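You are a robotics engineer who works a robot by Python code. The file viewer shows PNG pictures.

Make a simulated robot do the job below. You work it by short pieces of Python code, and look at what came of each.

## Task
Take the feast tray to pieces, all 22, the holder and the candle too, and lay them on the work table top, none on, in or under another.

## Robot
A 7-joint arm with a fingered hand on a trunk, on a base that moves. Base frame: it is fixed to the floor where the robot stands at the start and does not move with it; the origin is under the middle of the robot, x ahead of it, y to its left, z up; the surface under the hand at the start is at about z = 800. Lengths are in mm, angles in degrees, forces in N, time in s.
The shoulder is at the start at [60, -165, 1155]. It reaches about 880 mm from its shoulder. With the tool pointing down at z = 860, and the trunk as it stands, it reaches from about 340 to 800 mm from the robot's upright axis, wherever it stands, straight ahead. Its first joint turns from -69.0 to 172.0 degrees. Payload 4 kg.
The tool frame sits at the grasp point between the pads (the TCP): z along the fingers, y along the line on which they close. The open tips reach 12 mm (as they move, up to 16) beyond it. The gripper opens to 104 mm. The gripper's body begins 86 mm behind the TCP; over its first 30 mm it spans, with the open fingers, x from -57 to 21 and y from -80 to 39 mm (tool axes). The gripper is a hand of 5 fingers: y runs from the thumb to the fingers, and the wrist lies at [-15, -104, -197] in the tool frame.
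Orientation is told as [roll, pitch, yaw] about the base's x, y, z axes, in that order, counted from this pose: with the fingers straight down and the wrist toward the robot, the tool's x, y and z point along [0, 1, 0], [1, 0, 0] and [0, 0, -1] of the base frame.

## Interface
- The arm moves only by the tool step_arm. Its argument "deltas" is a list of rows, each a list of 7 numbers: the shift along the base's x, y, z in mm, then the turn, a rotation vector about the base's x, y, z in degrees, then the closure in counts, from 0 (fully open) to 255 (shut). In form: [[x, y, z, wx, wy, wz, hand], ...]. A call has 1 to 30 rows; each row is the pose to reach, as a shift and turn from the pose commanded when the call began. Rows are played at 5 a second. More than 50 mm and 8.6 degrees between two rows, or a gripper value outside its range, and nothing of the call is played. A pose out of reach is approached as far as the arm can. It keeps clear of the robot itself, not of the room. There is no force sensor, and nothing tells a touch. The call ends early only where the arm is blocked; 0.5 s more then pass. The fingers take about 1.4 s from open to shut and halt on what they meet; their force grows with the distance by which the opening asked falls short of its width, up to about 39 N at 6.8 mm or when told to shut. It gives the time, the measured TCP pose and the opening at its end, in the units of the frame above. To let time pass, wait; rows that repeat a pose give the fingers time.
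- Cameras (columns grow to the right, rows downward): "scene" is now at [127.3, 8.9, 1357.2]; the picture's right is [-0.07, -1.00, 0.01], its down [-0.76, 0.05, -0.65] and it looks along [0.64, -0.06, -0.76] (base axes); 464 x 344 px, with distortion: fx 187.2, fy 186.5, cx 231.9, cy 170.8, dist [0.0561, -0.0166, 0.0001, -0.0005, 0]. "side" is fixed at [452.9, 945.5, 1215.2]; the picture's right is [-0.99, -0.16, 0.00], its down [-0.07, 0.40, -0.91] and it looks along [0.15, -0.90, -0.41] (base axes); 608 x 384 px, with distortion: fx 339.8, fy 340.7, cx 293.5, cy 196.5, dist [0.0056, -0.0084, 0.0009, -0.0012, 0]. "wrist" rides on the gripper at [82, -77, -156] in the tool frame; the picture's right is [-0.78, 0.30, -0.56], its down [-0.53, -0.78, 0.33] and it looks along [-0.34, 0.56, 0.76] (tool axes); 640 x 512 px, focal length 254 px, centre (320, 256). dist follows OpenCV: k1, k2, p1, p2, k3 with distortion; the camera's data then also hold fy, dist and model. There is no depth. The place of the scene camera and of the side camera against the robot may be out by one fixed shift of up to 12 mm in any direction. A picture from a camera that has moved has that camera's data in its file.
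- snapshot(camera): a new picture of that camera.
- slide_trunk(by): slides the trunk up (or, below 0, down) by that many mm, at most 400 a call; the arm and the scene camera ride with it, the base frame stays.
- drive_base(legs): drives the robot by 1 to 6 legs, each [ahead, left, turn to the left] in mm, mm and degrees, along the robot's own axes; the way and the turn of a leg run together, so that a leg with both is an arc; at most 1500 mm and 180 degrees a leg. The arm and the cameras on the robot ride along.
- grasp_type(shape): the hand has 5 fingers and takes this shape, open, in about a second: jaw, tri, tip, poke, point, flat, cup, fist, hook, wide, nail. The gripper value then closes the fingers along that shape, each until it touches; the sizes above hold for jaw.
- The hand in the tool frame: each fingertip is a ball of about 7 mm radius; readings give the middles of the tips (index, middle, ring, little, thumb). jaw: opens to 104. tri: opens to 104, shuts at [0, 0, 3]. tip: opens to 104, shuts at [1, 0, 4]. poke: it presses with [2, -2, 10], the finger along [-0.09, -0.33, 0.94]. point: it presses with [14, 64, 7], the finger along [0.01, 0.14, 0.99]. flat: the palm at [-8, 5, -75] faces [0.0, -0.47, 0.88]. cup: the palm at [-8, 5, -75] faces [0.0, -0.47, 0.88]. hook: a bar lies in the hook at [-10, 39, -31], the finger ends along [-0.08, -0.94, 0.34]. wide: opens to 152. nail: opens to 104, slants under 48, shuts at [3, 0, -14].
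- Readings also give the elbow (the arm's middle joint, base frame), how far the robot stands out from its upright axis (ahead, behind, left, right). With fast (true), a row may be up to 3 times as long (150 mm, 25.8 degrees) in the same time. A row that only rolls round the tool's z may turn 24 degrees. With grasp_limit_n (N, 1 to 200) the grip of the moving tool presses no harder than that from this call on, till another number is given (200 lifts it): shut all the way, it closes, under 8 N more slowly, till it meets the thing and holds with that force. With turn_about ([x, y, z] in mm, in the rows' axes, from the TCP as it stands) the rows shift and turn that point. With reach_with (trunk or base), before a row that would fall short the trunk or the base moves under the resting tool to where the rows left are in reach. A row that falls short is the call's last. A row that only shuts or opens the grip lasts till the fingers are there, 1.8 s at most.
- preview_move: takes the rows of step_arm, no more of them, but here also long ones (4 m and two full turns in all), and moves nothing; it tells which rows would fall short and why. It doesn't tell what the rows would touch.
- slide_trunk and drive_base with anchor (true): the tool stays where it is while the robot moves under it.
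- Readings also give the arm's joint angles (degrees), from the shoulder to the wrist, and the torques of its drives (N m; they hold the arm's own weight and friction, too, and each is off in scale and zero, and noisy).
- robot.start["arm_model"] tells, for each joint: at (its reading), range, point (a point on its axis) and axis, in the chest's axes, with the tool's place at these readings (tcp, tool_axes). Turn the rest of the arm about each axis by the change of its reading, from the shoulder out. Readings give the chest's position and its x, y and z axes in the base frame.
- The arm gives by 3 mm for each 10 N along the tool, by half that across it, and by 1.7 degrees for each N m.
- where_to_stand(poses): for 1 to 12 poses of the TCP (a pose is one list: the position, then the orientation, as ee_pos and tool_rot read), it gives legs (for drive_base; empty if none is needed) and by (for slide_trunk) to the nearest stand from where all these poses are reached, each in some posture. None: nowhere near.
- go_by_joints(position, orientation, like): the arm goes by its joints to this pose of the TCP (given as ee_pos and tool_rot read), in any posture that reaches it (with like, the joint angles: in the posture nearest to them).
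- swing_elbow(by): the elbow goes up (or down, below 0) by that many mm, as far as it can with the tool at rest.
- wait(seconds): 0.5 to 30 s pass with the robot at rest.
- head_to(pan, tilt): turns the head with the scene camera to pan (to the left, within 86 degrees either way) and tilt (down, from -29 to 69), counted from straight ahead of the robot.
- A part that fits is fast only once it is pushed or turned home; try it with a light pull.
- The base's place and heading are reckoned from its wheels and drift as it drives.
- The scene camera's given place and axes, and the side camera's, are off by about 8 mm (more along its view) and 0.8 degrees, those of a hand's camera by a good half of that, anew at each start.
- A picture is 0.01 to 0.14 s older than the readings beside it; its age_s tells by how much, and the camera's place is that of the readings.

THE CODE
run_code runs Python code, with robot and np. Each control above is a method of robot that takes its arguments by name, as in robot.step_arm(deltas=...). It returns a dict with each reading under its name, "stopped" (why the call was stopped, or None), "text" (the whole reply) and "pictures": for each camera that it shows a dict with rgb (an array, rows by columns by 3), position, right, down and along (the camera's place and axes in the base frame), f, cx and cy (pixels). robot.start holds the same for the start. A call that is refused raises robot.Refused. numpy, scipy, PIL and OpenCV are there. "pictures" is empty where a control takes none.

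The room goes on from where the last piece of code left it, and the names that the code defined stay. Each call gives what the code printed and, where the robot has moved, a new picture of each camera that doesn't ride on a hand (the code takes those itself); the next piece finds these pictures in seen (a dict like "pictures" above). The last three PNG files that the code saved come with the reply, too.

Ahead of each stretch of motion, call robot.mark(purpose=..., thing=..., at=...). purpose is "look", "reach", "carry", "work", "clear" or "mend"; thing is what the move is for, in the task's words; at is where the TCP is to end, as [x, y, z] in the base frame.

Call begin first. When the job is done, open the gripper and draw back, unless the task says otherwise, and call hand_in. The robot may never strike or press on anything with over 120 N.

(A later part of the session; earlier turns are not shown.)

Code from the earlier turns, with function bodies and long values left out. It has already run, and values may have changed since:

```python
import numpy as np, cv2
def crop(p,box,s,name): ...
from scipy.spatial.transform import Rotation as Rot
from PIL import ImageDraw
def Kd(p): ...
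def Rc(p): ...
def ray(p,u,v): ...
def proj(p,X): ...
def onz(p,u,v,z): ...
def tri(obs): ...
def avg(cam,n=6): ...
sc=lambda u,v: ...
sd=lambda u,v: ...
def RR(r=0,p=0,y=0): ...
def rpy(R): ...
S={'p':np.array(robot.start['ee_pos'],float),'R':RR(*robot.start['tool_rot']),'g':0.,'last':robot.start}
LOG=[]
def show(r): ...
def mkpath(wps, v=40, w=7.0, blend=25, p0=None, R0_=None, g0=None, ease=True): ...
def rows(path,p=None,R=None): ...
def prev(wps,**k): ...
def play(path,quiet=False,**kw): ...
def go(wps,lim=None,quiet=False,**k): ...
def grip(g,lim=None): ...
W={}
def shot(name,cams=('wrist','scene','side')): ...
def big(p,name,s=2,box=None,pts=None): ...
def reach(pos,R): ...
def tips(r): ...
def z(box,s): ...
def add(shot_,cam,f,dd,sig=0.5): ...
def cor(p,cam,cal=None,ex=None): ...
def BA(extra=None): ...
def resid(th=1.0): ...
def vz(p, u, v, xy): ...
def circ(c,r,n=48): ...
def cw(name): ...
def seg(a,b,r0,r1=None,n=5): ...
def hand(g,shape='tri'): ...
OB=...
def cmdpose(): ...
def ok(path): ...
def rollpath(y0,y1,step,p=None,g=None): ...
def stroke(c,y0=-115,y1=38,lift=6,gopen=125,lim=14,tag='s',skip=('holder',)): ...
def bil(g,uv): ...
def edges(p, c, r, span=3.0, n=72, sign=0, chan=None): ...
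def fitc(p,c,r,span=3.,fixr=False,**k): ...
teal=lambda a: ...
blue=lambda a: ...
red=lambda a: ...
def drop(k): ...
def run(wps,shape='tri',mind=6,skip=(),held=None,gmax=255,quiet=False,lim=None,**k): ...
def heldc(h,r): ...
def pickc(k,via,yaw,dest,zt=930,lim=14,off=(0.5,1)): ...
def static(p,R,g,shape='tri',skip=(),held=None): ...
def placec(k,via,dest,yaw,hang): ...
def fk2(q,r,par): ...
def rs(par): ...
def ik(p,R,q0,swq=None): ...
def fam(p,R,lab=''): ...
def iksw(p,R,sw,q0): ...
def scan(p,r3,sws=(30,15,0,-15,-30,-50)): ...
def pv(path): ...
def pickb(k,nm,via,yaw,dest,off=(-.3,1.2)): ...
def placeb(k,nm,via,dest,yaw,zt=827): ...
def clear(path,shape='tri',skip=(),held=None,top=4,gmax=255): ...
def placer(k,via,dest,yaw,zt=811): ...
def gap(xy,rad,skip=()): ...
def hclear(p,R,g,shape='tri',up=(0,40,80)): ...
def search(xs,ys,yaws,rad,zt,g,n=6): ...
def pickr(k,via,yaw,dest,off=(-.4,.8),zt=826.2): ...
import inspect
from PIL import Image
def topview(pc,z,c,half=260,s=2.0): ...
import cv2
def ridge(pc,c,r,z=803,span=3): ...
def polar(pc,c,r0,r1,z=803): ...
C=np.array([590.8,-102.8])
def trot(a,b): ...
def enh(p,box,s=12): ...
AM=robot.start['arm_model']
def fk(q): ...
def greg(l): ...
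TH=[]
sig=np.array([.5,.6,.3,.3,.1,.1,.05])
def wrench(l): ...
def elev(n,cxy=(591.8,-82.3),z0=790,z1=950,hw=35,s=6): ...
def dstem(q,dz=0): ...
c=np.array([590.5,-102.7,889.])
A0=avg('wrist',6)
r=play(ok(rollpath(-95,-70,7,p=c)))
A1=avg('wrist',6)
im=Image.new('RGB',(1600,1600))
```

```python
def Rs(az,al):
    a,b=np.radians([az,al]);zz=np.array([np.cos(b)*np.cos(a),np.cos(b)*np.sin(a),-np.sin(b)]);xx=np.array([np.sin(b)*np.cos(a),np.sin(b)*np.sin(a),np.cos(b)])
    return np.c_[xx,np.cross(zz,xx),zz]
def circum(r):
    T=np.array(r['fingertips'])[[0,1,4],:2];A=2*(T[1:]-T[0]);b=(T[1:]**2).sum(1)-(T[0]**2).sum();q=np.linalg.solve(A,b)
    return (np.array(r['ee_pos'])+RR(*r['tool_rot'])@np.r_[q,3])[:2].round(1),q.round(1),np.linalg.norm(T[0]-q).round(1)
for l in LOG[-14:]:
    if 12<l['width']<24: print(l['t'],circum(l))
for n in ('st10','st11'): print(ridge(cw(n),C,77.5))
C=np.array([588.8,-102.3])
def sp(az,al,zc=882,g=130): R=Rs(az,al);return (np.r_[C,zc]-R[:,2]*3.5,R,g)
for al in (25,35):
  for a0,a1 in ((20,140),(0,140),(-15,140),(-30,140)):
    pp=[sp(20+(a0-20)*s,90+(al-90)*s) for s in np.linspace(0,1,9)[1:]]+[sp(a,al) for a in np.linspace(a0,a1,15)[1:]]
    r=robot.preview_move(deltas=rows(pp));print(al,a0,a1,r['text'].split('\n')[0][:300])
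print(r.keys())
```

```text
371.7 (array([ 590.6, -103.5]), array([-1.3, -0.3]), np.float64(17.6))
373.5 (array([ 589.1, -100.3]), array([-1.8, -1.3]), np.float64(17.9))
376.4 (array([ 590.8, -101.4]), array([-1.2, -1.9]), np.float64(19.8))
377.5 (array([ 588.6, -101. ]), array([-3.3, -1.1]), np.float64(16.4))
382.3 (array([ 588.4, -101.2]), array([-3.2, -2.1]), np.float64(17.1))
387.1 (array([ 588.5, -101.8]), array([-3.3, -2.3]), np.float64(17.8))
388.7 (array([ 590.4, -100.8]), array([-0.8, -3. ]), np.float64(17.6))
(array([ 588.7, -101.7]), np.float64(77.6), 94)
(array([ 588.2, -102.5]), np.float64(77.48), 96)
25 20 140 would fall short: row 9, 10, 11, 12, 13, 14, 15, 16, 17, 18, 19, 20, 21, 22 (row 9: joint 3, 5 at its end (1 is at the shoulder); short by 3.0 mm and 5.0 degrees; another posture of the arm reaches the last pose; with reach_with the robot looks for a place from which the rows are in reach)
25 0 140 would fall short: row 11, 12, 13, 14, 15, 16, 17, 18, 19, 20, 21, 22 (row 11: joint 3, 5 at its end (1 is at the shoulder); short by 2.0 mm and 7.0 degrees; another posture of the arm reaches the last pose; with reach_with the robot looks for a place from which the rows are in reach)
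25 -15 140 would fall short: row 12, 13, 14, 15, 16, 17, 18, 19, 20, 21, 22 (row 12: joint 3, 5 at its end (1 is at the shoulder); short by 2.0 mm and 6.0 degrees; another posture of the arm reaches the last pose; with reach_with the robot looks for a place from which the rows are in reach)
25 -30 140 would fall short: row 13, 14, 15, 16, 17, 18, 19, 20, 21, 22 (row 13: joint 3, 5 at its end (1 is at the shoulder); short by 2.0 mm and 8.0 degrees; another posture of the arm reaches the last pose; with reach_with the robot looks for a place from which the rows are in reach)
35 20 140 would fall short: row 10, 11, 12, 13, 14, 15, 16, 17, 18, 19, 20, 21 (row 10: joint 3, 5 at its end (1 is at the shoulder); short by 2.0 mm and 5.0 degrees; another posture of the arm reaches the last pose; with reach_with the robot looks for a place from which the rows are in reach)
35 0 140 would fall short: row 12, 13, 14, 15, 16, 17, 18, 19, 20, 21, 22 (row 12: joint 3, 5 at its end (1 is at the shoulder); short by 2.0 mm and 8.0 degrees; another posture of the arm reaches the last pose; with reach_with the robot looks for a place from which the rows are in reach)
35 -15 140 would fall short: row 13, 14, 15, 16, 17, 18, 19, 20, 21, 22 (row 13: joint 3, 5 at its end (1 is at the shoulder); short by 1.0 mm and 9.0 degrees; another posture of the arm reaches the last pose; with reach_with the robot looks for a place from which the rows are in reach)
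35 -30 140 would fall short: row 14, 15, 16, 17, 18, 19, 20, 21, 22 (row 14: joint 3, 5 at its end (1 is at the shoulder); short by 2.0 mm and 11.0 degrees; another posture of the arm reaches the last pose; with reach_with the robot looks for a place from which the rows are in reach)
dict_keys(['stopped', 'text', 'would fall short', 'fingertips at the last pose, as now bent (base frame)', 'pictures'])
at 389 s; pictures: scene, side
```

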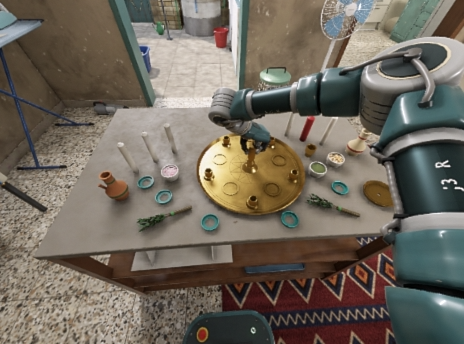

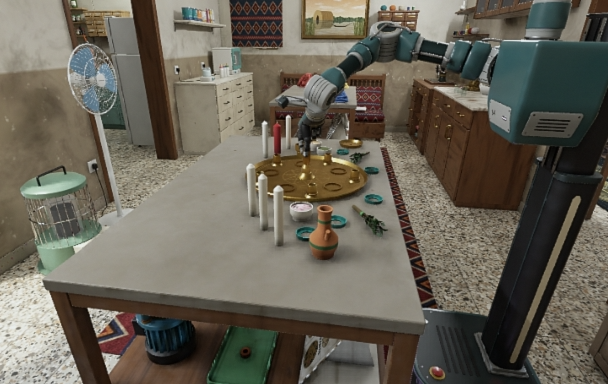

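```python
L0=S['last'];CP=np.array(L0['chest position']);CA=np.array(L0['chest axes']).T;TA=np.array(AM['tool_axes']).T
RG=np.array(AM['range'])
def fkb(q,dz=0):
    pts,ax,tcp,Rr=fk(q);o=CP+[0,0,dz]
    return o+pts@CA.T,ax@CA.T,o+CA@tcp,CA@Rr[-1]@TA
P_,A_,t_,R_=fkb(L0['joint angles']);print(t_,L0['ee_pos'],rpy(R_),P_.round(),L0['elbow'])
def ik(p,R,q0,dz=0,it=60,w=None):
    q=np.array(q0,float)
    for i in range(it):
        P,A,t,Rc=fkb(q,dz);e=np.r_[(p-t)/200,Rot.from_matrix(R@Rc.T).as_rotvec()]
        J=np.c_[np.cross(A,t-P)/200,A].T
        Jp=J.T@np.linalg.inv(J@J.T+1e-4*np.eye(6));dq=Jp@e
        if np.linalg.norm(e)<2e-3 and i>0: break
        q=np.clip(q+np.degrees(dq*min(1,.3/abs(dq).max())),RG[:,0],RG[:,1])
    return q,np.linalg.norm(e)
rng=np.random.default_rng(0)
for al in (25,45):
  for az in (-20,20,60,100,140):
    p,R,g=sp(az,al);sol=[]
    for k in range(40):
        q,e=ik(p,R,rng.uniform(RG[:,0],RG[:,1]) if k%2 else np.array([80,50,-90,100,-100,50,-80])+rng.normal(0,35,7))
        if e<5e-3: sol.append((q,fkb(q)[0][3]))
    print('al',al,'az',az)
    for sg in (1,-1):
        ss=sorted([s for s in sol if s[0][5]*sg>0 and s[0][2]<0],key=lambda s:s[1][2])
        for s in ([ss[0],ss[len(ss)//2],ss[-1]] if ss else []): print('   ',s[0].round(),s[1].round())
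```

```text
[ 600.4 -114.1  880.7] [592.2, -103.3, 889.0] [ -0.5   0.7 -70. ] [[  62.  -96. 1143.]
 [  62. -166. 1143.]
 [ 156. -201. 1164.]
 [ 383. -265. 1203.]
 [ 449. -193. 1167.]
 [ 553.  -23. 1079.]
 [ 564.  -54. 1035.]] [381.1, -263.4, 1201.2]
al 25 az -20
    [ 26.  -2. -39.  92. 119. 109. -35.] [ 223. -141.  844.]
    [  91.    8. -126.   92. -128.  115.   42.] [ 401. -197. 1139.]
    [ 105.   -7. -147.   92. -105.   96.   52.] [ 390. -114. 1216.]
    [ 15. -23. -17.  92. -85. -85. 138.] [158. -28. 847.]
    [  31.    3.  -46.   92.  -52. -115.  150.] [ 247. -170.  857.]
    [  98.    2. -135.   92.   62. -108. -132.] [ 401. -167. 1175.]
al 25 az 20
    [  7.   6. -22. 117. 141.  67. -63.] [ 118. -193.  808.]
    [ 100.   24. -140.  117. -164.   92.   34.] [ 375. -295. 1180.]
    [ 102.   22. -143.  117. -162.   91.   37.] [ 379. -281. 1193.]
    [  0. -23.  -3. 117. -40. -47.  88.] [ 82. -32. 831.]
    [  76.   39. -110.  117.   -1.  -96. -172.] [ 330. -364. 1070.]
    [  76.   39. -110.  117.   -1.  -96. -172.] [ 330. -364. 1070.]
al 25 az 60
    [  17.   46.  -31.  114. -164.   35.  -72.] [ 148. -401.  912.]
    [  17.   46.  -31.  114. -164.   35.  -72.] [ 148. -401.  912.]
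    [  17.   46.  -31.  114. -164.   35.  -72.] [ 148. -402.  913.]
    [ 68.  61. -99. 114. -17. -35. 172.] [ 229. -454. 1072.]
    [  86.   58. -121.  114.  -23.  -39. -172.] [ 256. -445. 1118.]
    [ 105.   47. -147.  114.  -30.  -46. -150.] [ 300. -406. 1187.]
al 25 az 100
    [  30.   41.  -26.   85.  -76.   51. -167.] [ 208. -381.  923.]
    [  37.   48.  -42.   85.  -63.   42. -172.] [ 216. -411.  963.]
    [ 102.   44. -147.   85.   53.   37.  112.] [ 311. -396. 1180.]
    [ 32.  43. -31.  85. 108. -48.  11.] [ 210. -392.  935.]
    [  94.   51. -131.   85. -146.  -31.  -57.] [ 289. -420. 1146.]
    [ 102.   44. -147.   85. -127.  -37.  -68.] [ 311. -396. 1180.]
al 25 az 140
    [  81.   24. -126.   30.   10.   89.  137.] [ 373. -292. 1083.]
    [  85.   21. -147.   30.   30.   91.  132.] [ 381. -276. 1099.]
    [  85.   21. -147.   30.   30.   91.  132.] [ 381. -276. 1099.]
    [  59.   18.  -20.   30.   95. -104.  -24.] [ 350. -263.  989.]
    [ 63.  24. -51.  30. 123. -96. -27.] [ 351. -290. 1011.]
    [  83.   23. -136.   30. -160.  -90.  -46.] [ 377. -284. 1091.]
al 45 az -20
    [ 24. -23. -14.  92. 107. 100. -61.] [206. -29. 867.]
    [  94.   13. -118.   92. -118.  110.   25.] [ 397. -225. 1158.]
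    [ 113.   -5. -147.   92.  -91.   83.   32.] [ 379. -127. 1262.]
    [  30.   -9.  -28.   92.  -56. -115.  126.] [ 243. -104.  862.]
    [  88.   15. -110.   92.   55. -115. -159.] [ 394. -239. 1127.]
    [  96.   12. -121.   92.   65. -108. -154.] [ 397. -220. 1168.]
al 45 az 20
    [  70.   39.  -90.  115. -164.   99.  -19.] [ 322. -363. 1046.]
    [  83.   37. -105.  115. -157.   95.   -9.] [ 341. -357. 1101.]
    [ 112.   19. -143.  115. -139.   77.   20.] [ 369. -266. 1252.]
    [ 11. -23.  -5. 115. -44. -73.  76.] [141. -32. 841.]
    [ 102.   29. -128.  115.   35.  -86. -172.] [ 363. -318. 1193.]
    [ 115.   15. -147.  115.   44.  -73. -156.] [ 368. -244. 1270.]
al 45 az 60
    [  16.   20.  -11.  116. -161.   71. -113.] [ 170. -277.  840.]
    [  59.   57.  -76.  116. -158.   51.  -57.] [ 236. -442. 1043.]
    [  92.   55. -116.  116. -164.   45.  -33.] [ 271. -435. 1140.]
    [ 15.   6.  -1. 116.  15. -75.  52.] [ 166. -199.  821.]
    [ 32.  47. -42. 116.  23. -59. 100.] [ 203. -407.  947.]
    [ 32.  47. -42. 116.  23. -59. 100.] [ 203. -407.  947.]
al 45 az 100
    [  35.   42.  -29.   94. -100.   57. -154.] [ 223. -387.  939.]
    [  73.   58.  -89.   94.  -69.   26. -159.] [ 252. -443. 1086.]
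    [  90.   56. -112.   94.  -48.   18. -172.] [ 267. -438. 1134.]
    [ 28.  22.  -4.  94.  63. -78.  18.] [ 225. -293.  873.]
    [ 112.   44. -147.   94. -144.  -16.  -62.] [ 301. -397. 1219.]
    [ 112.   44. -147.   94. -144.  -16.  -62.] [ 301. -396. 1219.]
al 45 az 140
    [  50.   15.   -6.   56. -108.  105.  158.] [ 326. -253.  947.]
    [ 60.  33. -50.  56. -68.  83. 157.] [ 323. -338. 1007.]
    [ 75.  38. -85.  56. -40.  72. 149.] [ 333. -360. 1072.]
    [ 56.  29. -38.  56. 102. -89. -21.] [ 322. -321.  986.]
    [ 100.   27. -147.   56. -164.  -67.  -57.] [ 367. -314. 1181.]
    [ 100.   27. -147.   56. -164.  -67.  -57.] [ 367. -313. 1181.]
at 389 s; pictures: none, as the robot has not moved
```

```python
def selfmotion(p,R,q0,dz):
    q,e=ik(p,R,q0,dz)
    return q,e
def marg(q): return np.minimum(q-RG[:,0],RG[:,1]-q)
def follow(poses,q0,dz):
    q=np.array(q0,float);out=[]
    for p,R,g in poses:
        for it in range(25):
            P,A,t,Rc=fkb(q,dz);e=np.r_[(p-t)/200,Rot.from_matrix(R@Rc.T).as_rotvec()];J=np.c_[np.cross(A,t-P)/200,A].T
            Jp=J.T@np.linalg.inv(J@J.T+1e-4*np.eye(6));N=np.eye(7)-Jp@J
            gr=np.exp(-(q-RG[:,0])/15)-np.exp(-(RG[:,1]-q)/15)
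            dq=Jp@e+(N@gr*.12 if it<18 else 0);q=np.clip(q+np.degrees(dq*min(1,.2/abs(dq).max())),RG[:,0],RG[:,1])
        P,A,t,Rc=fkb(q,dz);out.append((q.copy(),np.linalg.norm(np.r_[(p-t)/200,Rot.from_matrix(R@Rc.T).as_rotvec()]),P[3]))
    return out
for al in (25,35,45):
  for dz in (0,-80,-160):
    pp=[sp(20-40*s,90+(al-90)*s) for s in np.linspace(0,1,9)[1:]]+[sp(a,al) for a in np.arange(-20,141,5)]
    o=follow(pp,L0['joint angles'],dz)[8:]
    print(al,dz,[int(marg(x[0]).min()) if x[1]<.01 else 'X' for x in o[::2]],'elbow z',[int(x[2][2]) for x in o[::8]])
for al in (40,45,50,55):
    pp=[sp(20-45*s,90+(al-90)*s) for s in np.linspace(0,1,8)[1:]]+[sp(a,al) for a in np.arange(-17,160,8)]
    r=robot.preview_move(deltas=rows(pp));print(al,r['text'].split('\n')[0][:200])
```

```text
25 0 [7, 9, 11, 9, 0, 'X', 'X', 'X', 'X', 22, 42, 14, 4, 'X', 'X', 'X', 'X'] elbow z [1175, 1184, 1012, 919, 1004]
25 -80 [9, 11, 12, 13, 6, 'X', 'X', 'X', 3, 25, 35, 28, 14, 6, 'X', 'X', 'X'] elbow z [1170, 1149, 914, 901, 917]
25 -160 [10, 12, 15, 17, 14, 5, 0, 1, 9, 25, 32, 33, 18, 11, 6, 0, 'X'] elbow z [1155, 1108, 951, 904, 864]
35 0 [11, 13, 15, 15, 7, 'X', 'X', 'X', 'X', 18, 38, 29, 9, 'X', 'X', 'X', 'X'] elbow z [1189, 1181, 990, 982, 979]
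35 -80 [12, 14, 16, 18, 15, 6, 0, 0, 6, 21, 33, 37, 15, 6, 'X', 'X', 'X'] elbow z [1181, 1147, 1016, 981, 914]
35 -160 [12, 15, 17, 20, 19, 17, 14, 15, 21, 26, 32, 39, 22, 11, 4, 'X', 'X'] elbow z [1161, 1111, 995, 950, 868]
45 0 [13, 16, 18, 20, 17, 9, 2, 0, 3, 14, 33, 42, 16, 1, 'X', 'X', 'X'] elbow z [1199, 1180, 1084, 1064, 972]
45 -80 [14, 16, 19, 22, 24, 19, 14, 13, 17, 27, 32, 39, 23, 8, 'X', 'X', 'X'] elbow z [1186, 1152, 1059, 1027, 916]
45 -160 [13, 16, 19, 22, 24, 21, 20, 20, 23, 27, 32, 38, 28, 13, 4, 'X', 'X'] elbow z [1164, 1119, 1018, 976, 874]
40 would fall short: row 16, 17, 18, 19, 20, 21, 22, 23, 24, 25, 30 (row 16: joint 3, 5 at its end (1 is at the shoulder); short by 2.0 mm and 8.0 degrees; the last pose is in reach with the trunk moved 
45 would fall short: row 29, 30 (row 29: joint 3, 5 at its end (1 is at the shoulder); short by 1.0 mm and 4.0 degrees; another posture of the arm reaches the last pose; with reach_with the robot looks f
50 would fall short: row 26, 27, 28, 29, 30 (row 26: joint 3, 5 at its end (1 is at the shoulder); short by 2.0 mm and 4.0 degrees; another posture of the arm reaches the last pose; with reach_with the r
55 would fall short: row 25, 26, 27, 28, 29, 30 (row 25: joint 7 at its end (1 is at the shoulder); short by 0.0 mm and 6.0 degrees; another posture of the arm reaches the last pose; with reach_with the
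at 389 s; pictures: scene, side
```

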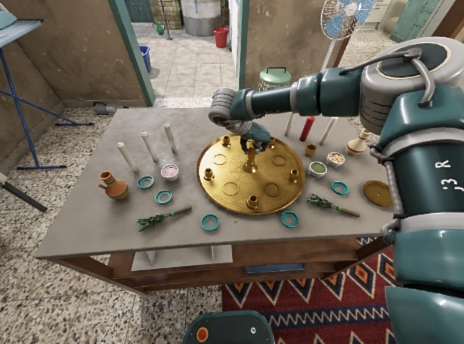

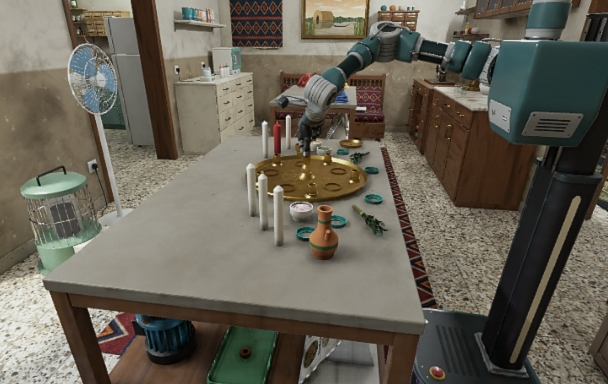

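```python
C=np.array([589.,-101.8])
for k in ('tray','stem','stud','stemf'): OB[k]=(*C,)+tuple(OB[k][2:])
def dstem(q,dz=0):
    H=hand(q[2]);X=q[0]+H[:,:3]@q[1].T;rho=np.hypot(X[:,0]-C[0],X[:,1]-C[1]);out=[]
    for z0,z1,r in ((820,832,15),(845,900,12.75),(915,919.5,14.8),(919,937,4)):
        d=np.maximum(np.maximum(z0+dz-X[:,2],X[:,2]-z1-dz),0);out.append(round(float((np.hypot(np.maximum(rho-r,0),d)-H[:,3]).min()),1))
    return out
q=sp(-20,28,880,g=125)
robot.mark(purpose='reach',thing='stem',at=list(q[0]))
p0=S['p'].copy();R0_=S['R']
path=mkpath([(q[0],q[1],125)],g0=125,w=7.5)
print(len(path),np.min([dstem(x) for x in path],0),dstem(sp(0,28,880,g=193)))
full=ok([(p0,R0_,125)]+path+[sp(a,28,880,125) for a in (-12,-4,4,12,18)])
assert clear(full,skip=('stem','stud'))>8
play([(p0,R0_,125)],quiet=True);r=play(path);print(r['fingertips'])
d=shot('st12');pc=cw('st12');print(ridge(pc,C,77.5))
P=np.r_[circ((*C,919),14.8),circ((*C,803),29),circ((*C,936),3.7)]
big(pc,'a.png',2,None,P);big(avg('side',4),'b.png',6,(230,100,430,228))
```

```text
11 [36.7 11.5  9.4 13. ] [32.9, -1.1, 17.6, 27.6]
clear [('stemf', (45.0, 16, [-9.0, 34.0, 4.0])), ('postN', (45.5, 12, [-42.0, 24.0, -99.0])), ('tray', (54.6, 16, [-41.0, 20.0, -45.0])), ('table', (57.6, 16, [-41.0, 20.0, -45.0]))]
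   rim 87.8
t 393.2 pos [586.7, -101.5, 881.8] rot [62.0, -0.1, -110.0] w 52.3 stop None | cmd [ 586.1 -100.7  881.6] [  62.    0. -110.]
  q [92.7, 9.0, -127.0, 91.1, -125.7, 110.2, 39.4] tq [12.01, -0.02, 5.48, -0.87, -0.4, 0.86, 0.01] elbow [396.5, -200.8, 1144.7]
[[9.1, 32.6, 3.7], [-9.0, 33.0, 4.5], [-24.9, -7.3, -55.8], [-35.6, -8.0, -62.0], [-0.1, -33.1, 3.0]]
(array([ 591.5, -103.3]), np.float64(77.96), 70)
at 393 s; pictures: scene, side, a.png, b.png
```

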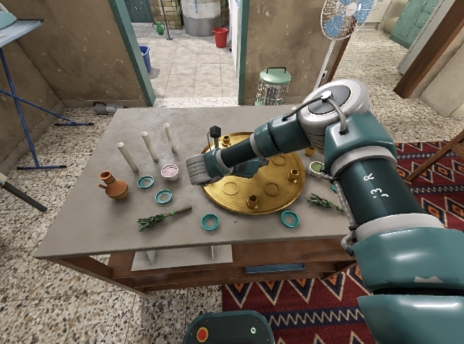

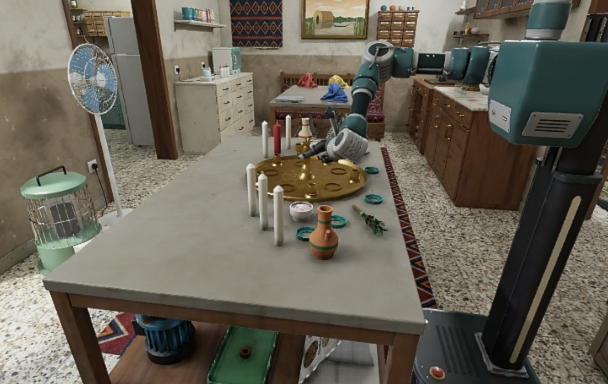

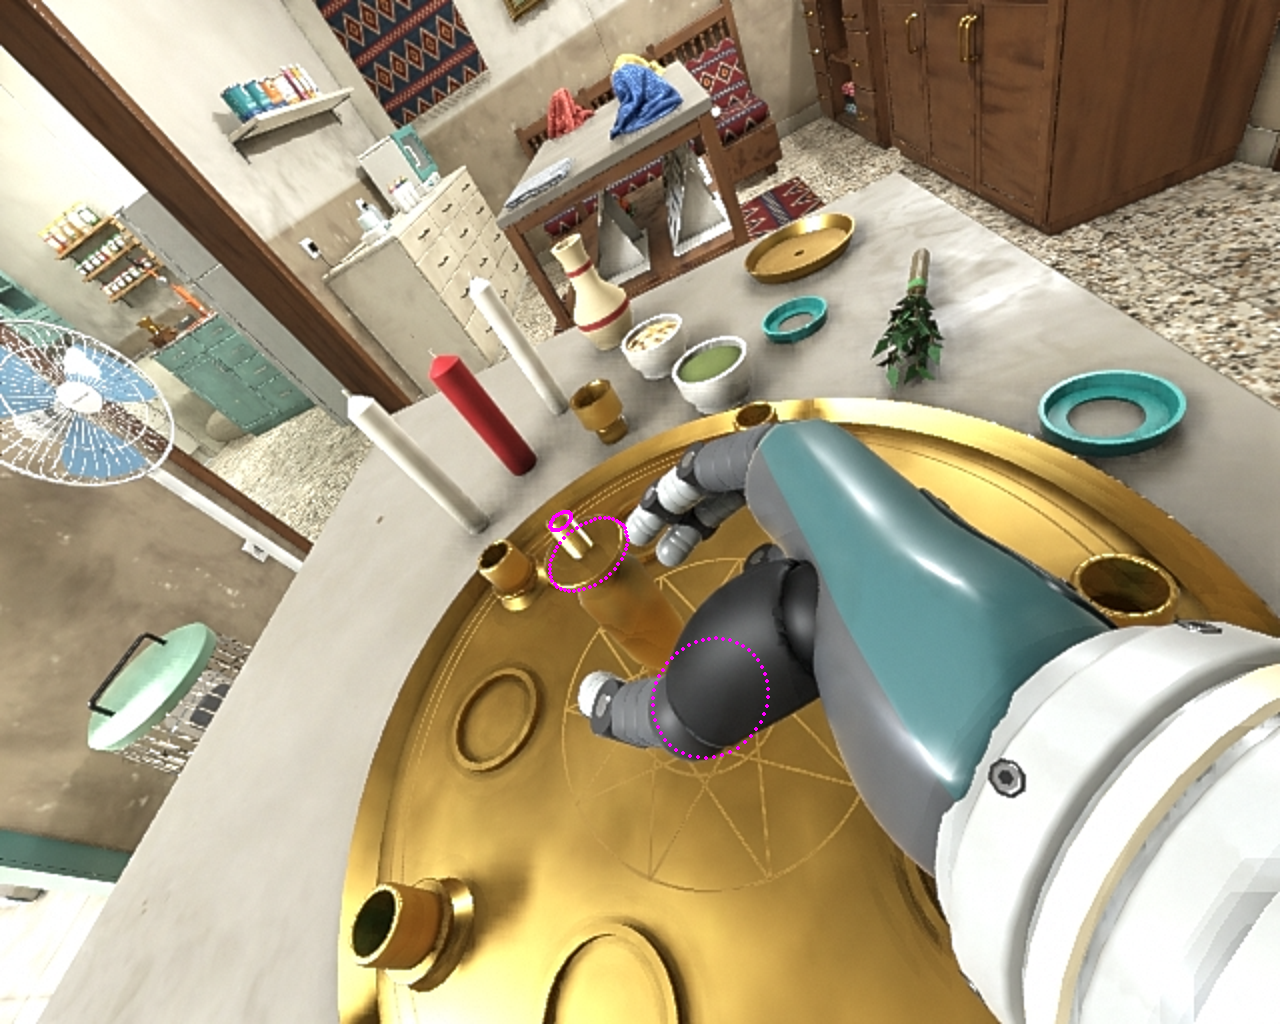

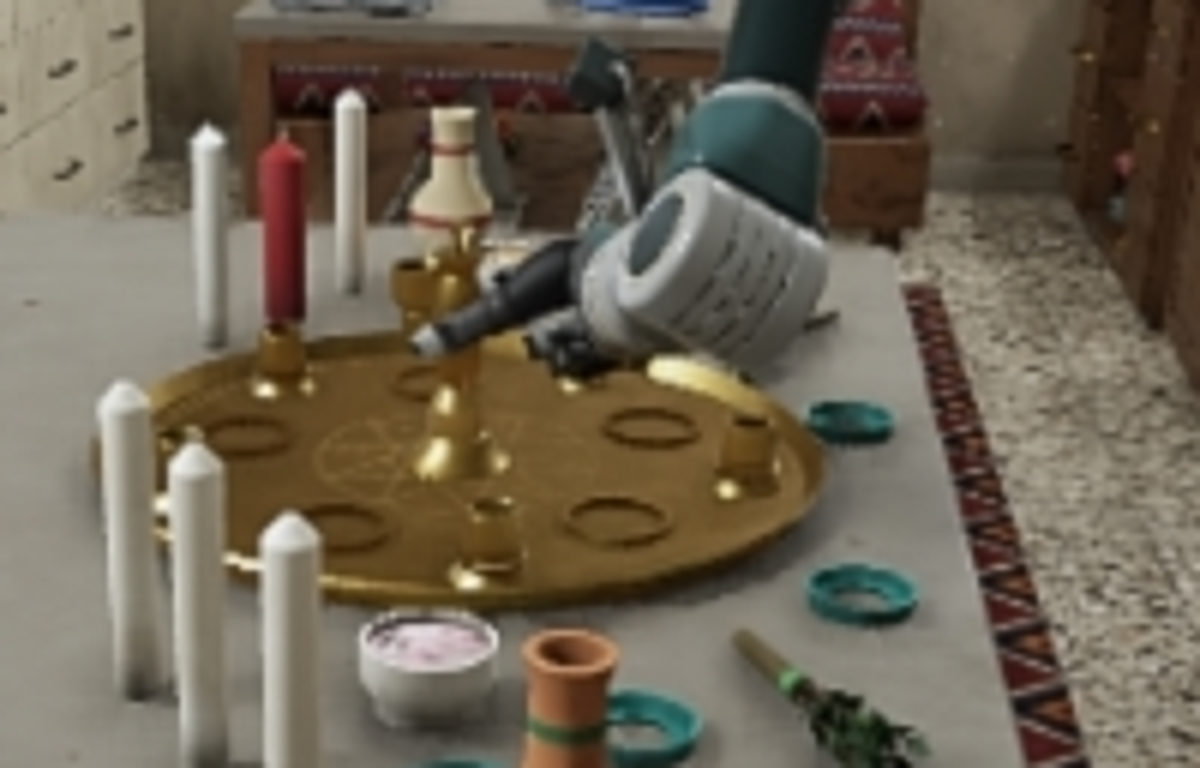

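```python
print(fitc(pc,(*C,919),14.8,2.5))
C=np.array([589.8,-102.2])
q=sp(-20,28,880,255)
r=play([(q[0],q[1],170),q],grasp_limit_n=30);print(r['fingertips'],wrench(r)[0]);shot('st13')
assert r['width']>15
robot.mark(purpose='work',thing='stem',at=list(sp(4,28,880)[0]))
r=play(ok([sp(a,28,880,255) for a in (-17,-12,-7,-2,2,4)]));print(r['fingertips'],wrench(r));shot('st14');print(trot('st13','st14'))
im=Image.new('RGB',(1600,800))
im.paste(big(W['st13']['wrist'],None,5,(230,230,390,390)),(0,0));im.paste(big(W['st14']['wrist'],None,5,(230,230,390,390)),(800,0));im.save('a.png')
```

```text
(array([ 591.1, -103.6,  919. ]), np.float64(14.742736702633874), 34)
t 395.8 pos [587.4, -102.3, 880.3] rot [61.7, 0.0, -110.0] w 17.5 stop None | cmd [ 586.9 -101.1  881.6] [  62.    0. -110.]
  q [92.7, 9.0, -126.9, 91.0, -125.6, 110.0, 39.2] tq [13.77, -0.28, 6.78, -0.53, -0.95, 1.16, 0.06] elbow [398.3, -206.8, 1142.6]
[[10.5, 14.9, 4.3], [-6.9, 16.1, 2.9], [-24.4, -6.0, -61.6], [-36.4, -7.7, -67.8], [1.3, -18.8, 2.2]] [-2.1  2.4  3.1 -0.  -0.1  0.2]
t 397.3 pos [590.2, -104.5, 881.4] rot [62.0, -0.4, -86.7] w 16.3 stop None | cmd [ 586.7 -102.4  881.6] [ 62.   0. -86.]
  q [99.1, 16.2, -136.5, 107.5, -143.2, 97.4, 36.9] tq [12.42, -2.2, 7.53, 0.39, -1.31, 0.68, 0.07] elbow [387.3, -247.6, 1177.7]
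[[6.8, 12.5, 3.1], [-8.1, 13.1, 0.6], [-25.5, -3.9, -66.2], [-37.0, -5.6, -71.2], [1.9, -19.5, 3.7]] (array([-2.4,  7.8,  2.7, -0.2, -0.1, -0.6]), array([-1. , -2.6,  3.2,  1.1, -0.8, -0.1,  0.1]))
(array([ 589.7, -103.1]), array([ 590.4, -103.4]), np.float64(17.5))
at 397 s; pictures: scene, side, a.png
```

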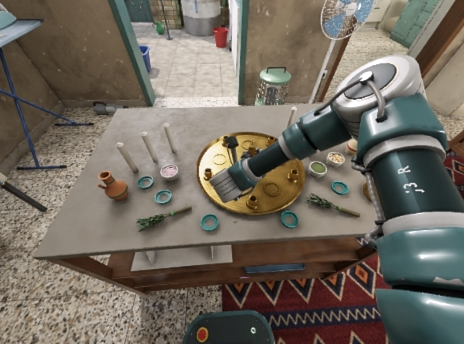

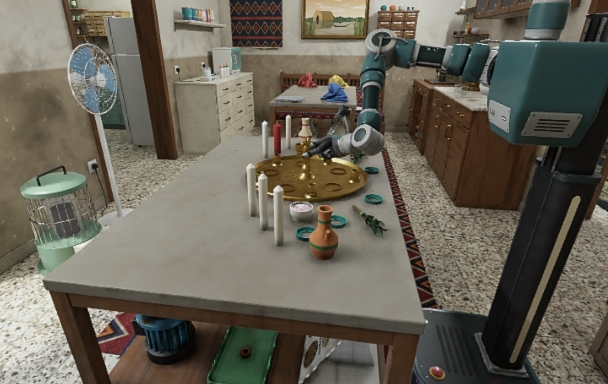

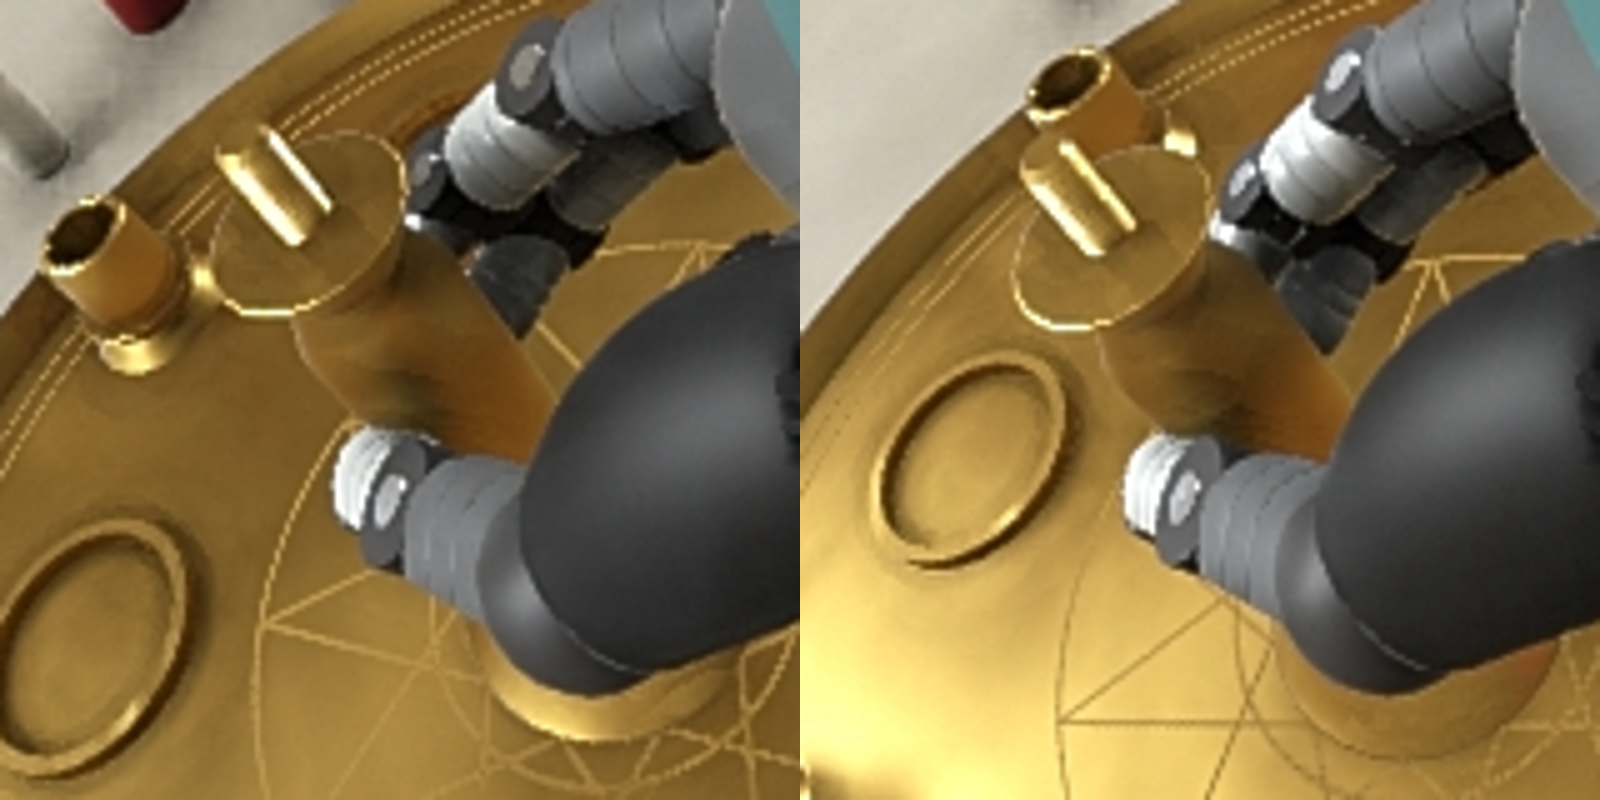

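```python
A14=cor(avg('wrist',8),'wrist')
im=Image.new('RGB',(1600,1100))
for i,(n,pc) in enumerate((('st12',cw('st12')),('st13',cw('st13')),('st14',A14))):
    cc=fitc(pc,(590.5,-103,919),14.8,2.5);print(cc)
    a=np.array(topview(pc,919,cc[0][:2],17,15.6)).astype(np.float32)[...,0];m=np.median(a[150:380,150:380])
    im.paste(Image.fromarray(np.clip(128+(a-m)*7,0,255).astype(np.uint8)).convert('RGB'),(533*i,0))
    im.paste(topview(pc,803,(590,-103),220,1.2),(533*i,550))
im.save('a.png')
```

```text
(array([ 591.1, -103.8,  919. ]), np.float64(14.927900496996708), 38)
(array([ 589.5, -103.9,  919. ]), np.float64(14.828733564138373), 37)
(array([ 590. , -104.2,  919. ]), np.float64(14.782405132903023), 40)
at 397 s; pictures: a.png
```

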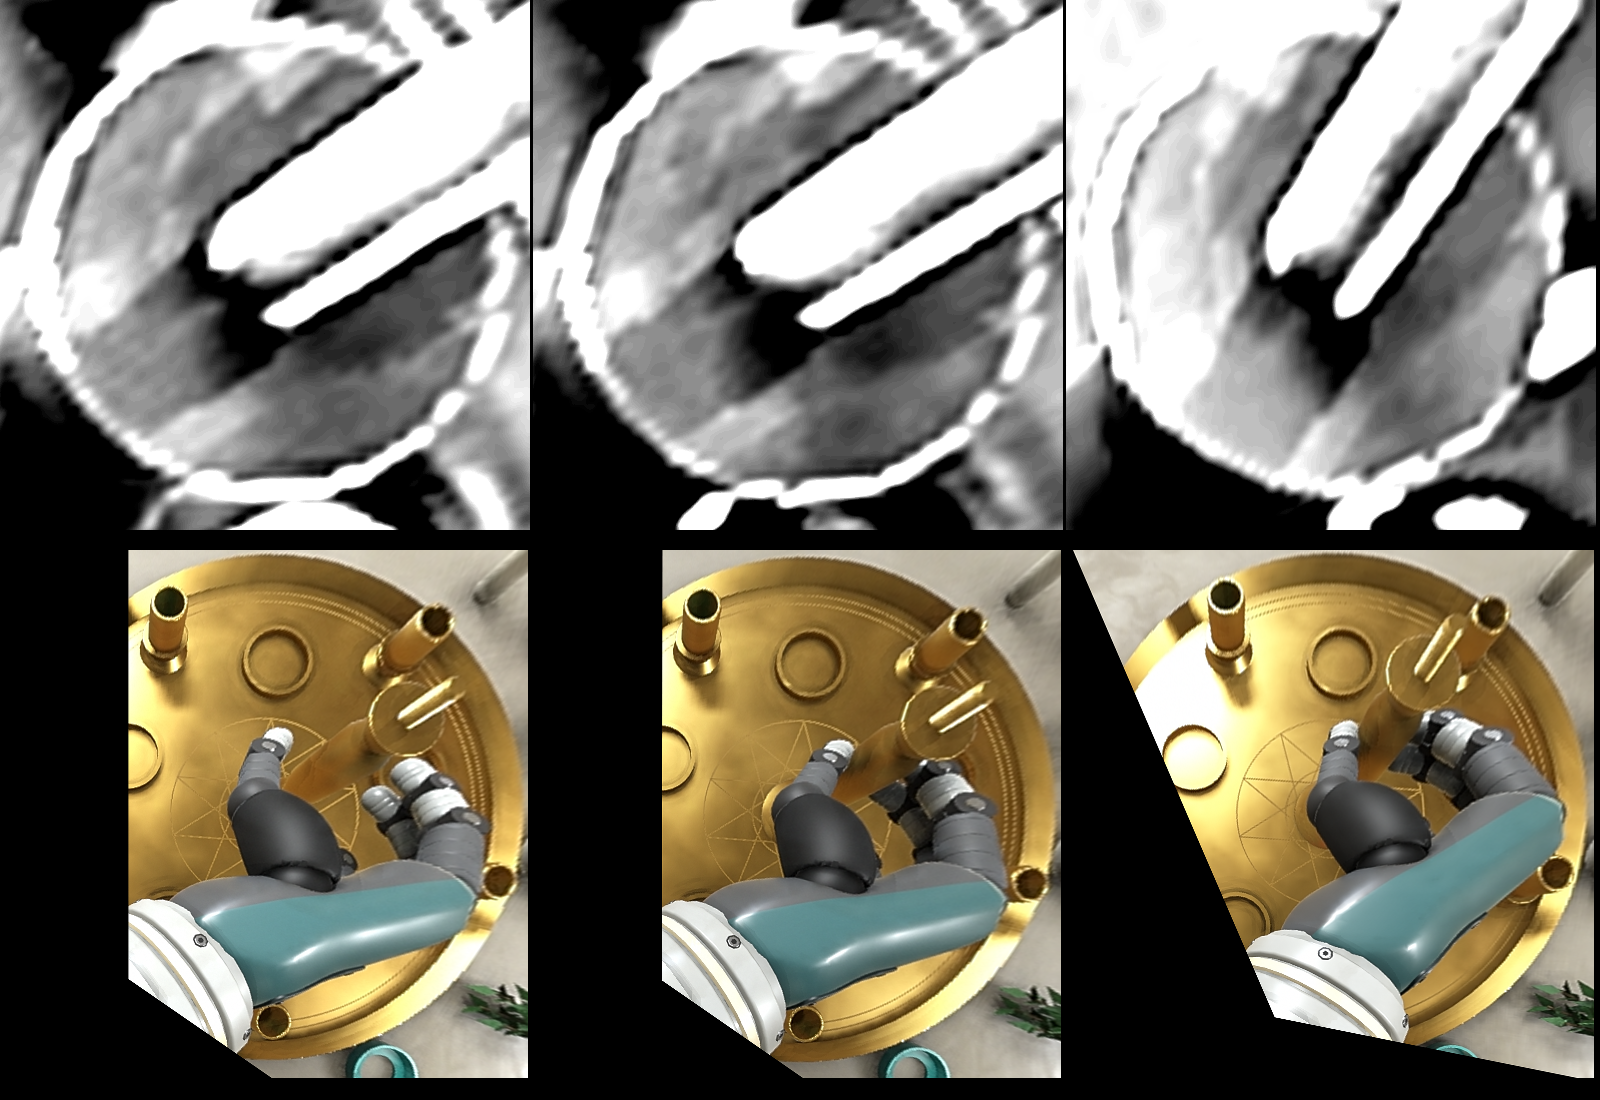

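```python
ims=[('st0',cw('st0'),(591.5,-83)),('st1',cw('st1'),(592.5,-83)),('st3',cw('st3'),(589,-103.5)),('st4',cw('st4'),(590,-103)),('st5',cw('st5'),(590,-102)),('st6',cw('st6'),(590,-103)),('st7',cw('st7'),(590,-102)),('st8',cw('st8'),(590,-102)),('st9',cw('st9'),(590,-103)),('st10',cor(A0,'wrist'),(588.7,-101.7)),('st11',cor(A1,'wrist'),(588.5,-102.5)),('st12',cw('st12'),(591,-103.5)),('st13',cw('st13'),(589.5,-104)),('st14',A14,(590,-104))]
im=Image.new('RGB',(1600,960))
def flg(pc,c0,n=320):
    cc=fitc(pc,(*c0,919),14.8,2.5,fixr=True)[0]
    a=np.log(np.array(topview(pc,919,cc[:2],16,n/32)).astype(np.float32)[...,0]+5)
    yy,xx=np.mgrid[:a.shape[0],:a.shape[1]];rr=np.hypot(xx-n/2,yy-n/2)*32/n;m=(rr<13.3)&(rr>4.5);md=np.median(a[m]);m&=abs(a-md)<.35
    b=cv2.GaussianBlur(a*m,(0,0),n/12)/np.maximum(cv2.GaussianBlur(m.astype(np.float32),(0,0),n/12),1e-3)
    return np.where(m,a-b,np.nan)
FL={}
for i,(n,pc,c0) in enumerate(ims):
    a=FL[n]=flg(pc,c0);t=Image.fromarray(np.clip(128+np.nan_to_num(a/np.nanstd(a)*60,nan=-128),0,255).astype(np.uint8)).convert('RGB');ImageDraw.Draw(t).text((3,3),n,fill=(255,255,0))
    im.paste(t,(320*(i%5),320*(i//5)))
im.save('a.png')
```

```text
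at 397 s; pictures: a.png
```

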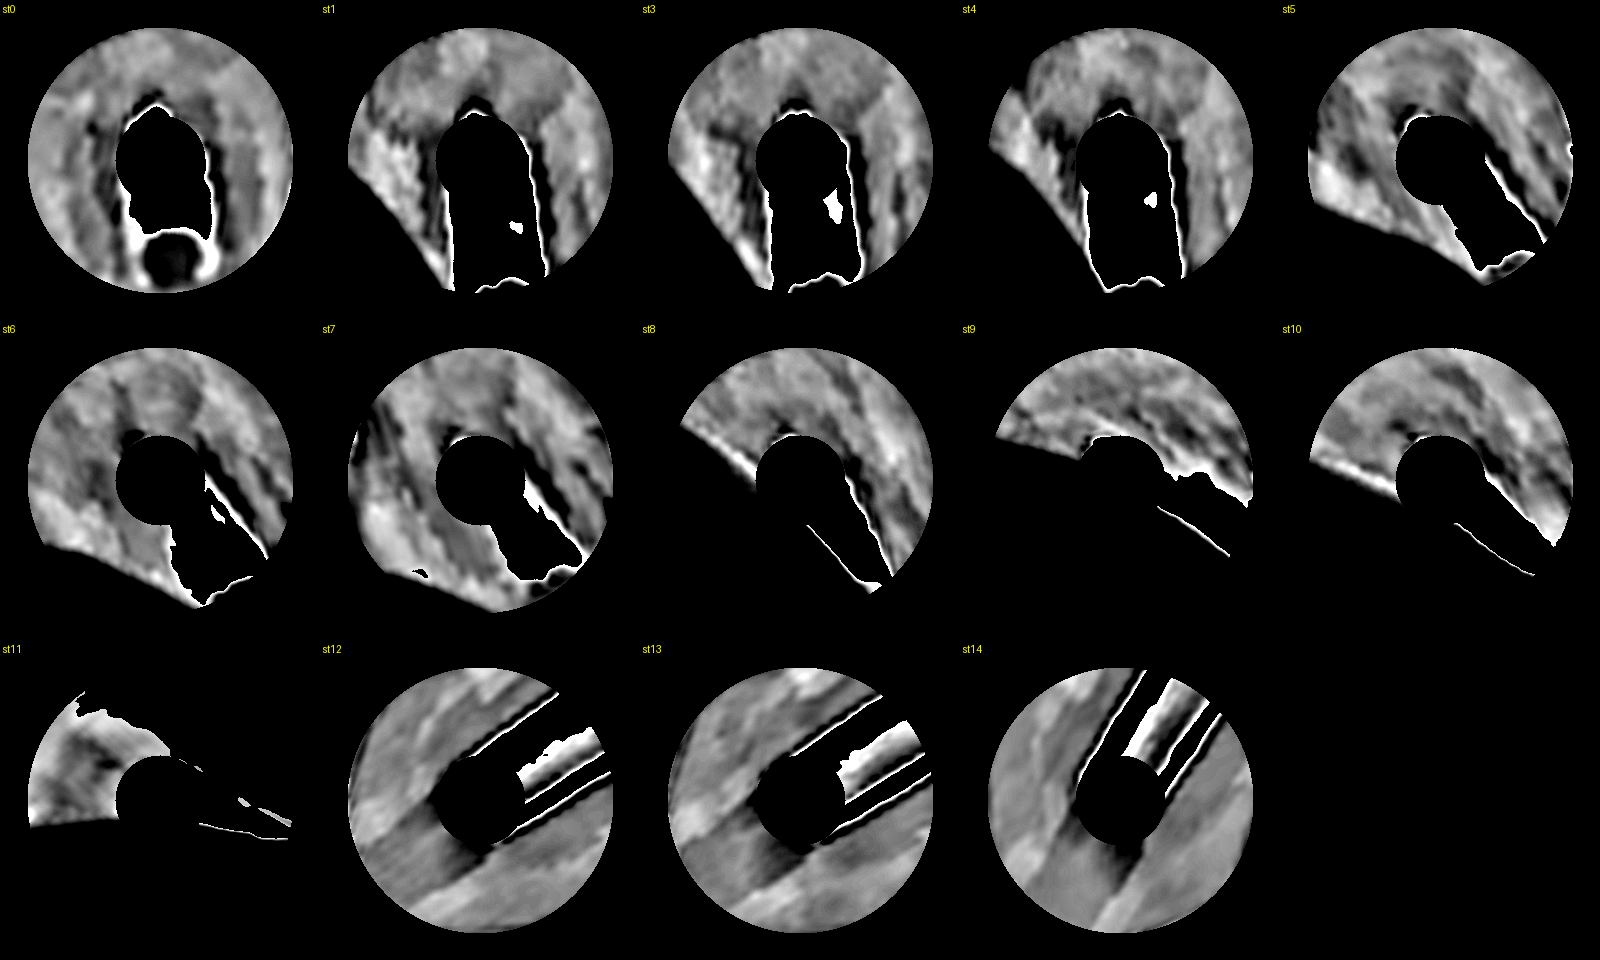

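```python
def star(pc,c0,a0=None):
    # fit centre and angle of the 10-point star + circle on the tray floor
    G=pc['rgb'].astype(np.float32);g=np.log(G.mean(2)+5);h=cv2.GaussianBlur(g,(0,0),.7)-cv2.GaussianBlur(g,(0,0),2.0)
    brass=cv2.erode(((G[...,0]-G[...,2])>45).astype(np.uint8),np.ones((7,7)));h=np.minimum(abs(h),.08)*brass
    k=np.radians(np.arange(10)*36.);V=77.5*np.c_[np.cos(k),np.sin(k)];s=np.linspace(0.01,.22,30)[:,None]
    Q=np.concatenate([V[i]*(1-s)+V[(i+d)%10]*s for i in range(10) for d in (3,-3)]+[77.5*np.c_[np.cos(np.linspace(0,6.28,300)),np.sin(np.linspace(0,6.28,300))]])
    def sc(a):
        t=np.radians(a[2]);X=Q@np.array([[np.cos(t),np.sin(t)],[-np.sin(t),np.cos(t)]])+a[:2]
        uv=np.array(proj(pc,np.c_[X,np.full(len(X),a[3])]),np.float32);return -cv2.remap(h,uv[None,:,0],uv[None,:,1],cv2.INTER_CUBIC).sum()
    from scipy.optimize import minimize
    c0=ridge(pc,c0,77.5)[0];t=min(np.arange(-18,18,.5),key=lambda t:sc(np.r_[c0,t,803]))
    x0=np.r_[c0,t,803];r=minimize(sc,x0,method='Nelder-Mead',options=dict(initial_simplex=np.r_[[x0],x0+np.eye(4)*.6],xatol=.01,fatol=1e-3))
    return r.x.round(2),round(r.fun,1)
for n in ('st0','st1','st2','st3','st4','st5','st7','st8','st9','st10','st11','st12','st13','st14'): print(n,star(cw(n),(591,-83) if n in('st0','st1') else (590,-103)))
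def wr6(l):
    Y,J=greg(l);res=np.array(l['joint torques'])-np.array([Y[i]@TH[i] for i in range(7)])
    A=J/sig[:,None];w=np.linalg.lstsq(A,res/sig,rcond=None)[0];return w.round(2),np.sqrt(np.diag(np.linalg.inv(A.T@A))).round(2)
for l in LOG[-3:]: print(wr6(l))
```

```text
st0 (array([591.6, -83.8, -11.1, 804.6]), np.float64(-41.2))
st1 (array([593. , -83.4,   1. , 803.2]), np.float64(-38.2))
st2 (array([ 590.5, -102.6,   -9.6,  802.8]), np.float64(-28.3))
st3 (array([ 589. , -103.8,   -9.8,  803.1]), np.float64(-41.5))
st4 (array([ 590.3, -102.7,   -9.9,  803.1]), np.float64(-36.8))
st5 (array([ 589.7, -102.2,   -9.6,  802.5]), np.float64(-34.5))
st7 (array([ 589.9, -101.9,  -10. ,  801.9]), np.float64(-35.2))
st8 (array([ 590.6, -102.1,   -9.9,  803. ]), np.float64(-36.4))
st9 (array([ 590.4, -102.9,    1.9,  803.4]), np.float64(-33.0))
st10 (array([ 588.8, -101.6,    1.8,  803.5]), np.float64(-32.8))
st11 (array([ 588.2, -102.4,    1.5,  803.1]), np.float64(-34.6))
st12 (array([ 591. , -102.6,    0.8,  804.6]), np.float64(-17.9))
st13 (array([ 589. , -102.7,  -10.7,  804.7]), np.float64(-14.6))
st14 (array([ 589.8, -102.9,   -5. ,  804.3]), np.float64(-16.7))
(array([-0.5,  2.8, -2.6, -0.6, -0.4, -0.3]), array([1.2, 1.6, 1.2, 0.3, 0.1, 0.4]))
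(array([-2. ,  3. ,  2.5, -0.2, -0.2,  0.1]), array([1.2, 1.6, 1.2, 0.3, 0.1, 0.4]))
(array([-1.8, 10.3,  0.1, -0.8, -0.6, -1.1]), array([1. , 1.5, 1.3, 0.2, 0.2, 0.3]))
at 397 s; pictures: none, as the robot has not moved
```

```python
exec(inspect.getsource(star).replace('(3,-3)','(4,-4)').replace('np.arange(-18,18,.5)','np.arange(-22,14,.5)'))
for n in ('st0','st1','st2','st3','st4','st5','st7','st8','st9','st10','st11','st12','st13','st14'): print(n,star(cw(n),(591,-83) if n in('st0','st1') else (590,-103)))
```

```text
st0 (array([591.6, -83.8,  -4.9, 804.4]), np.float64(-64.0))
st1 (array([593. , -83.4,  -4.9, 803.2]), np.float64(-59.7))
st2 (array([ 590.4, -102.6,   -4.2,  802.9]), np.float64(-48.7))
st3 (array([ 589.1, -103.8,   -4.1,  803. ]), np.float64(-62.0))
st4 (array([ 590.4, -102.7,   -4.2,  803.2]), np.float64(-58.1))
st5 (array([ 589.8, -102.2,   -4.1,  802.4]), np.float64(-57.1))
st7 (array([ 589.9, -102. ,   -4.1,  802.1]), np.float64(-57.6))
st8 (array([ 590.7, -102.1,   -4.1,  802.9]), np.float64(-58.5))
st9 (array([ 590.5, -102.9,   -4. ,  803.3]), np.float64(-53.1))
st10 (array([ 588.8, -101.7,   -4.2,  803.3]), np.float64(-53.1))
st11 (array([ 588.3, -102.5,   -4.3,  803.1]), np.float64(-57.6))
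st12 (array([ 590.9, -102.6,   -4. ,  804.7]), np.float64(-28.2))
st13 (array([ 589.1, -102.7,   -4.2,  804.5]), np.float64(-23.6))
st14 (array([ 589.6, -102.9,   -3.8,  804.7]), np.float64(-28.1))
at 397 s; pictures: none, as the robot has not moved
```

```python
C=np.array([589.6,-103.0])
path=ok([sp(4,28,879.5,255),sp(11.5,28,879.5,255),sp(19,28,879.5,255)])
r=play(path,grasp_limit_n=200);print(r['fingertips'],wrench(r)[0],wr6(r)[0]);shot('st15');print(star(cw('st15'),C),fitc(cw('st15'),(*C,919),14.8,2.5))
im=Image.new('RGB',(1600,800))
im.paste(big(W['st14']['wrist'],None,5,(230,230,390,390)),(0,0));im.paste(big(W['st15']['wrist'],None,5,(230,230,390,390)),(800,0));im.save('a.png')
```

```text
t 398.3 pos [590.7, -103.4, 880.9] rot [61.8, -0.6, -71.0] w 13.8 stop None | cmd [ 586.7 -104.   881.1] [ 62.   0. -71.]
  q [103.4, 21.4, -144.0, 114.1, -158.3, 86.5, 35.1] tq [11.41, -0.46, 4.73, 1.71, -0.44, 0.98, 0.01] elbow [375.4, -279.5, 1202.3]
[[11.6, 10.8, 3.3], [-8.5, 13.4, 2.6], [-25.5, -3.9, -66.2], [-37.0, -5.6, -71.2], [1.2, -18.8, 3.5]] [-5.6  2.6  2.  -0.2 -0.1 -0.5] [-5.4  4.2  0.2 -0.4 -0.5 -0.8]
(array([ 588.9, -102. ,   -4.2,  803.8]), np.float64(-26.6)) (array([ 589.8, -103.2,  919. ]), np.float64(15.237201071745876), 35)
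at 398 s; pictures: scene, side, a.png
```

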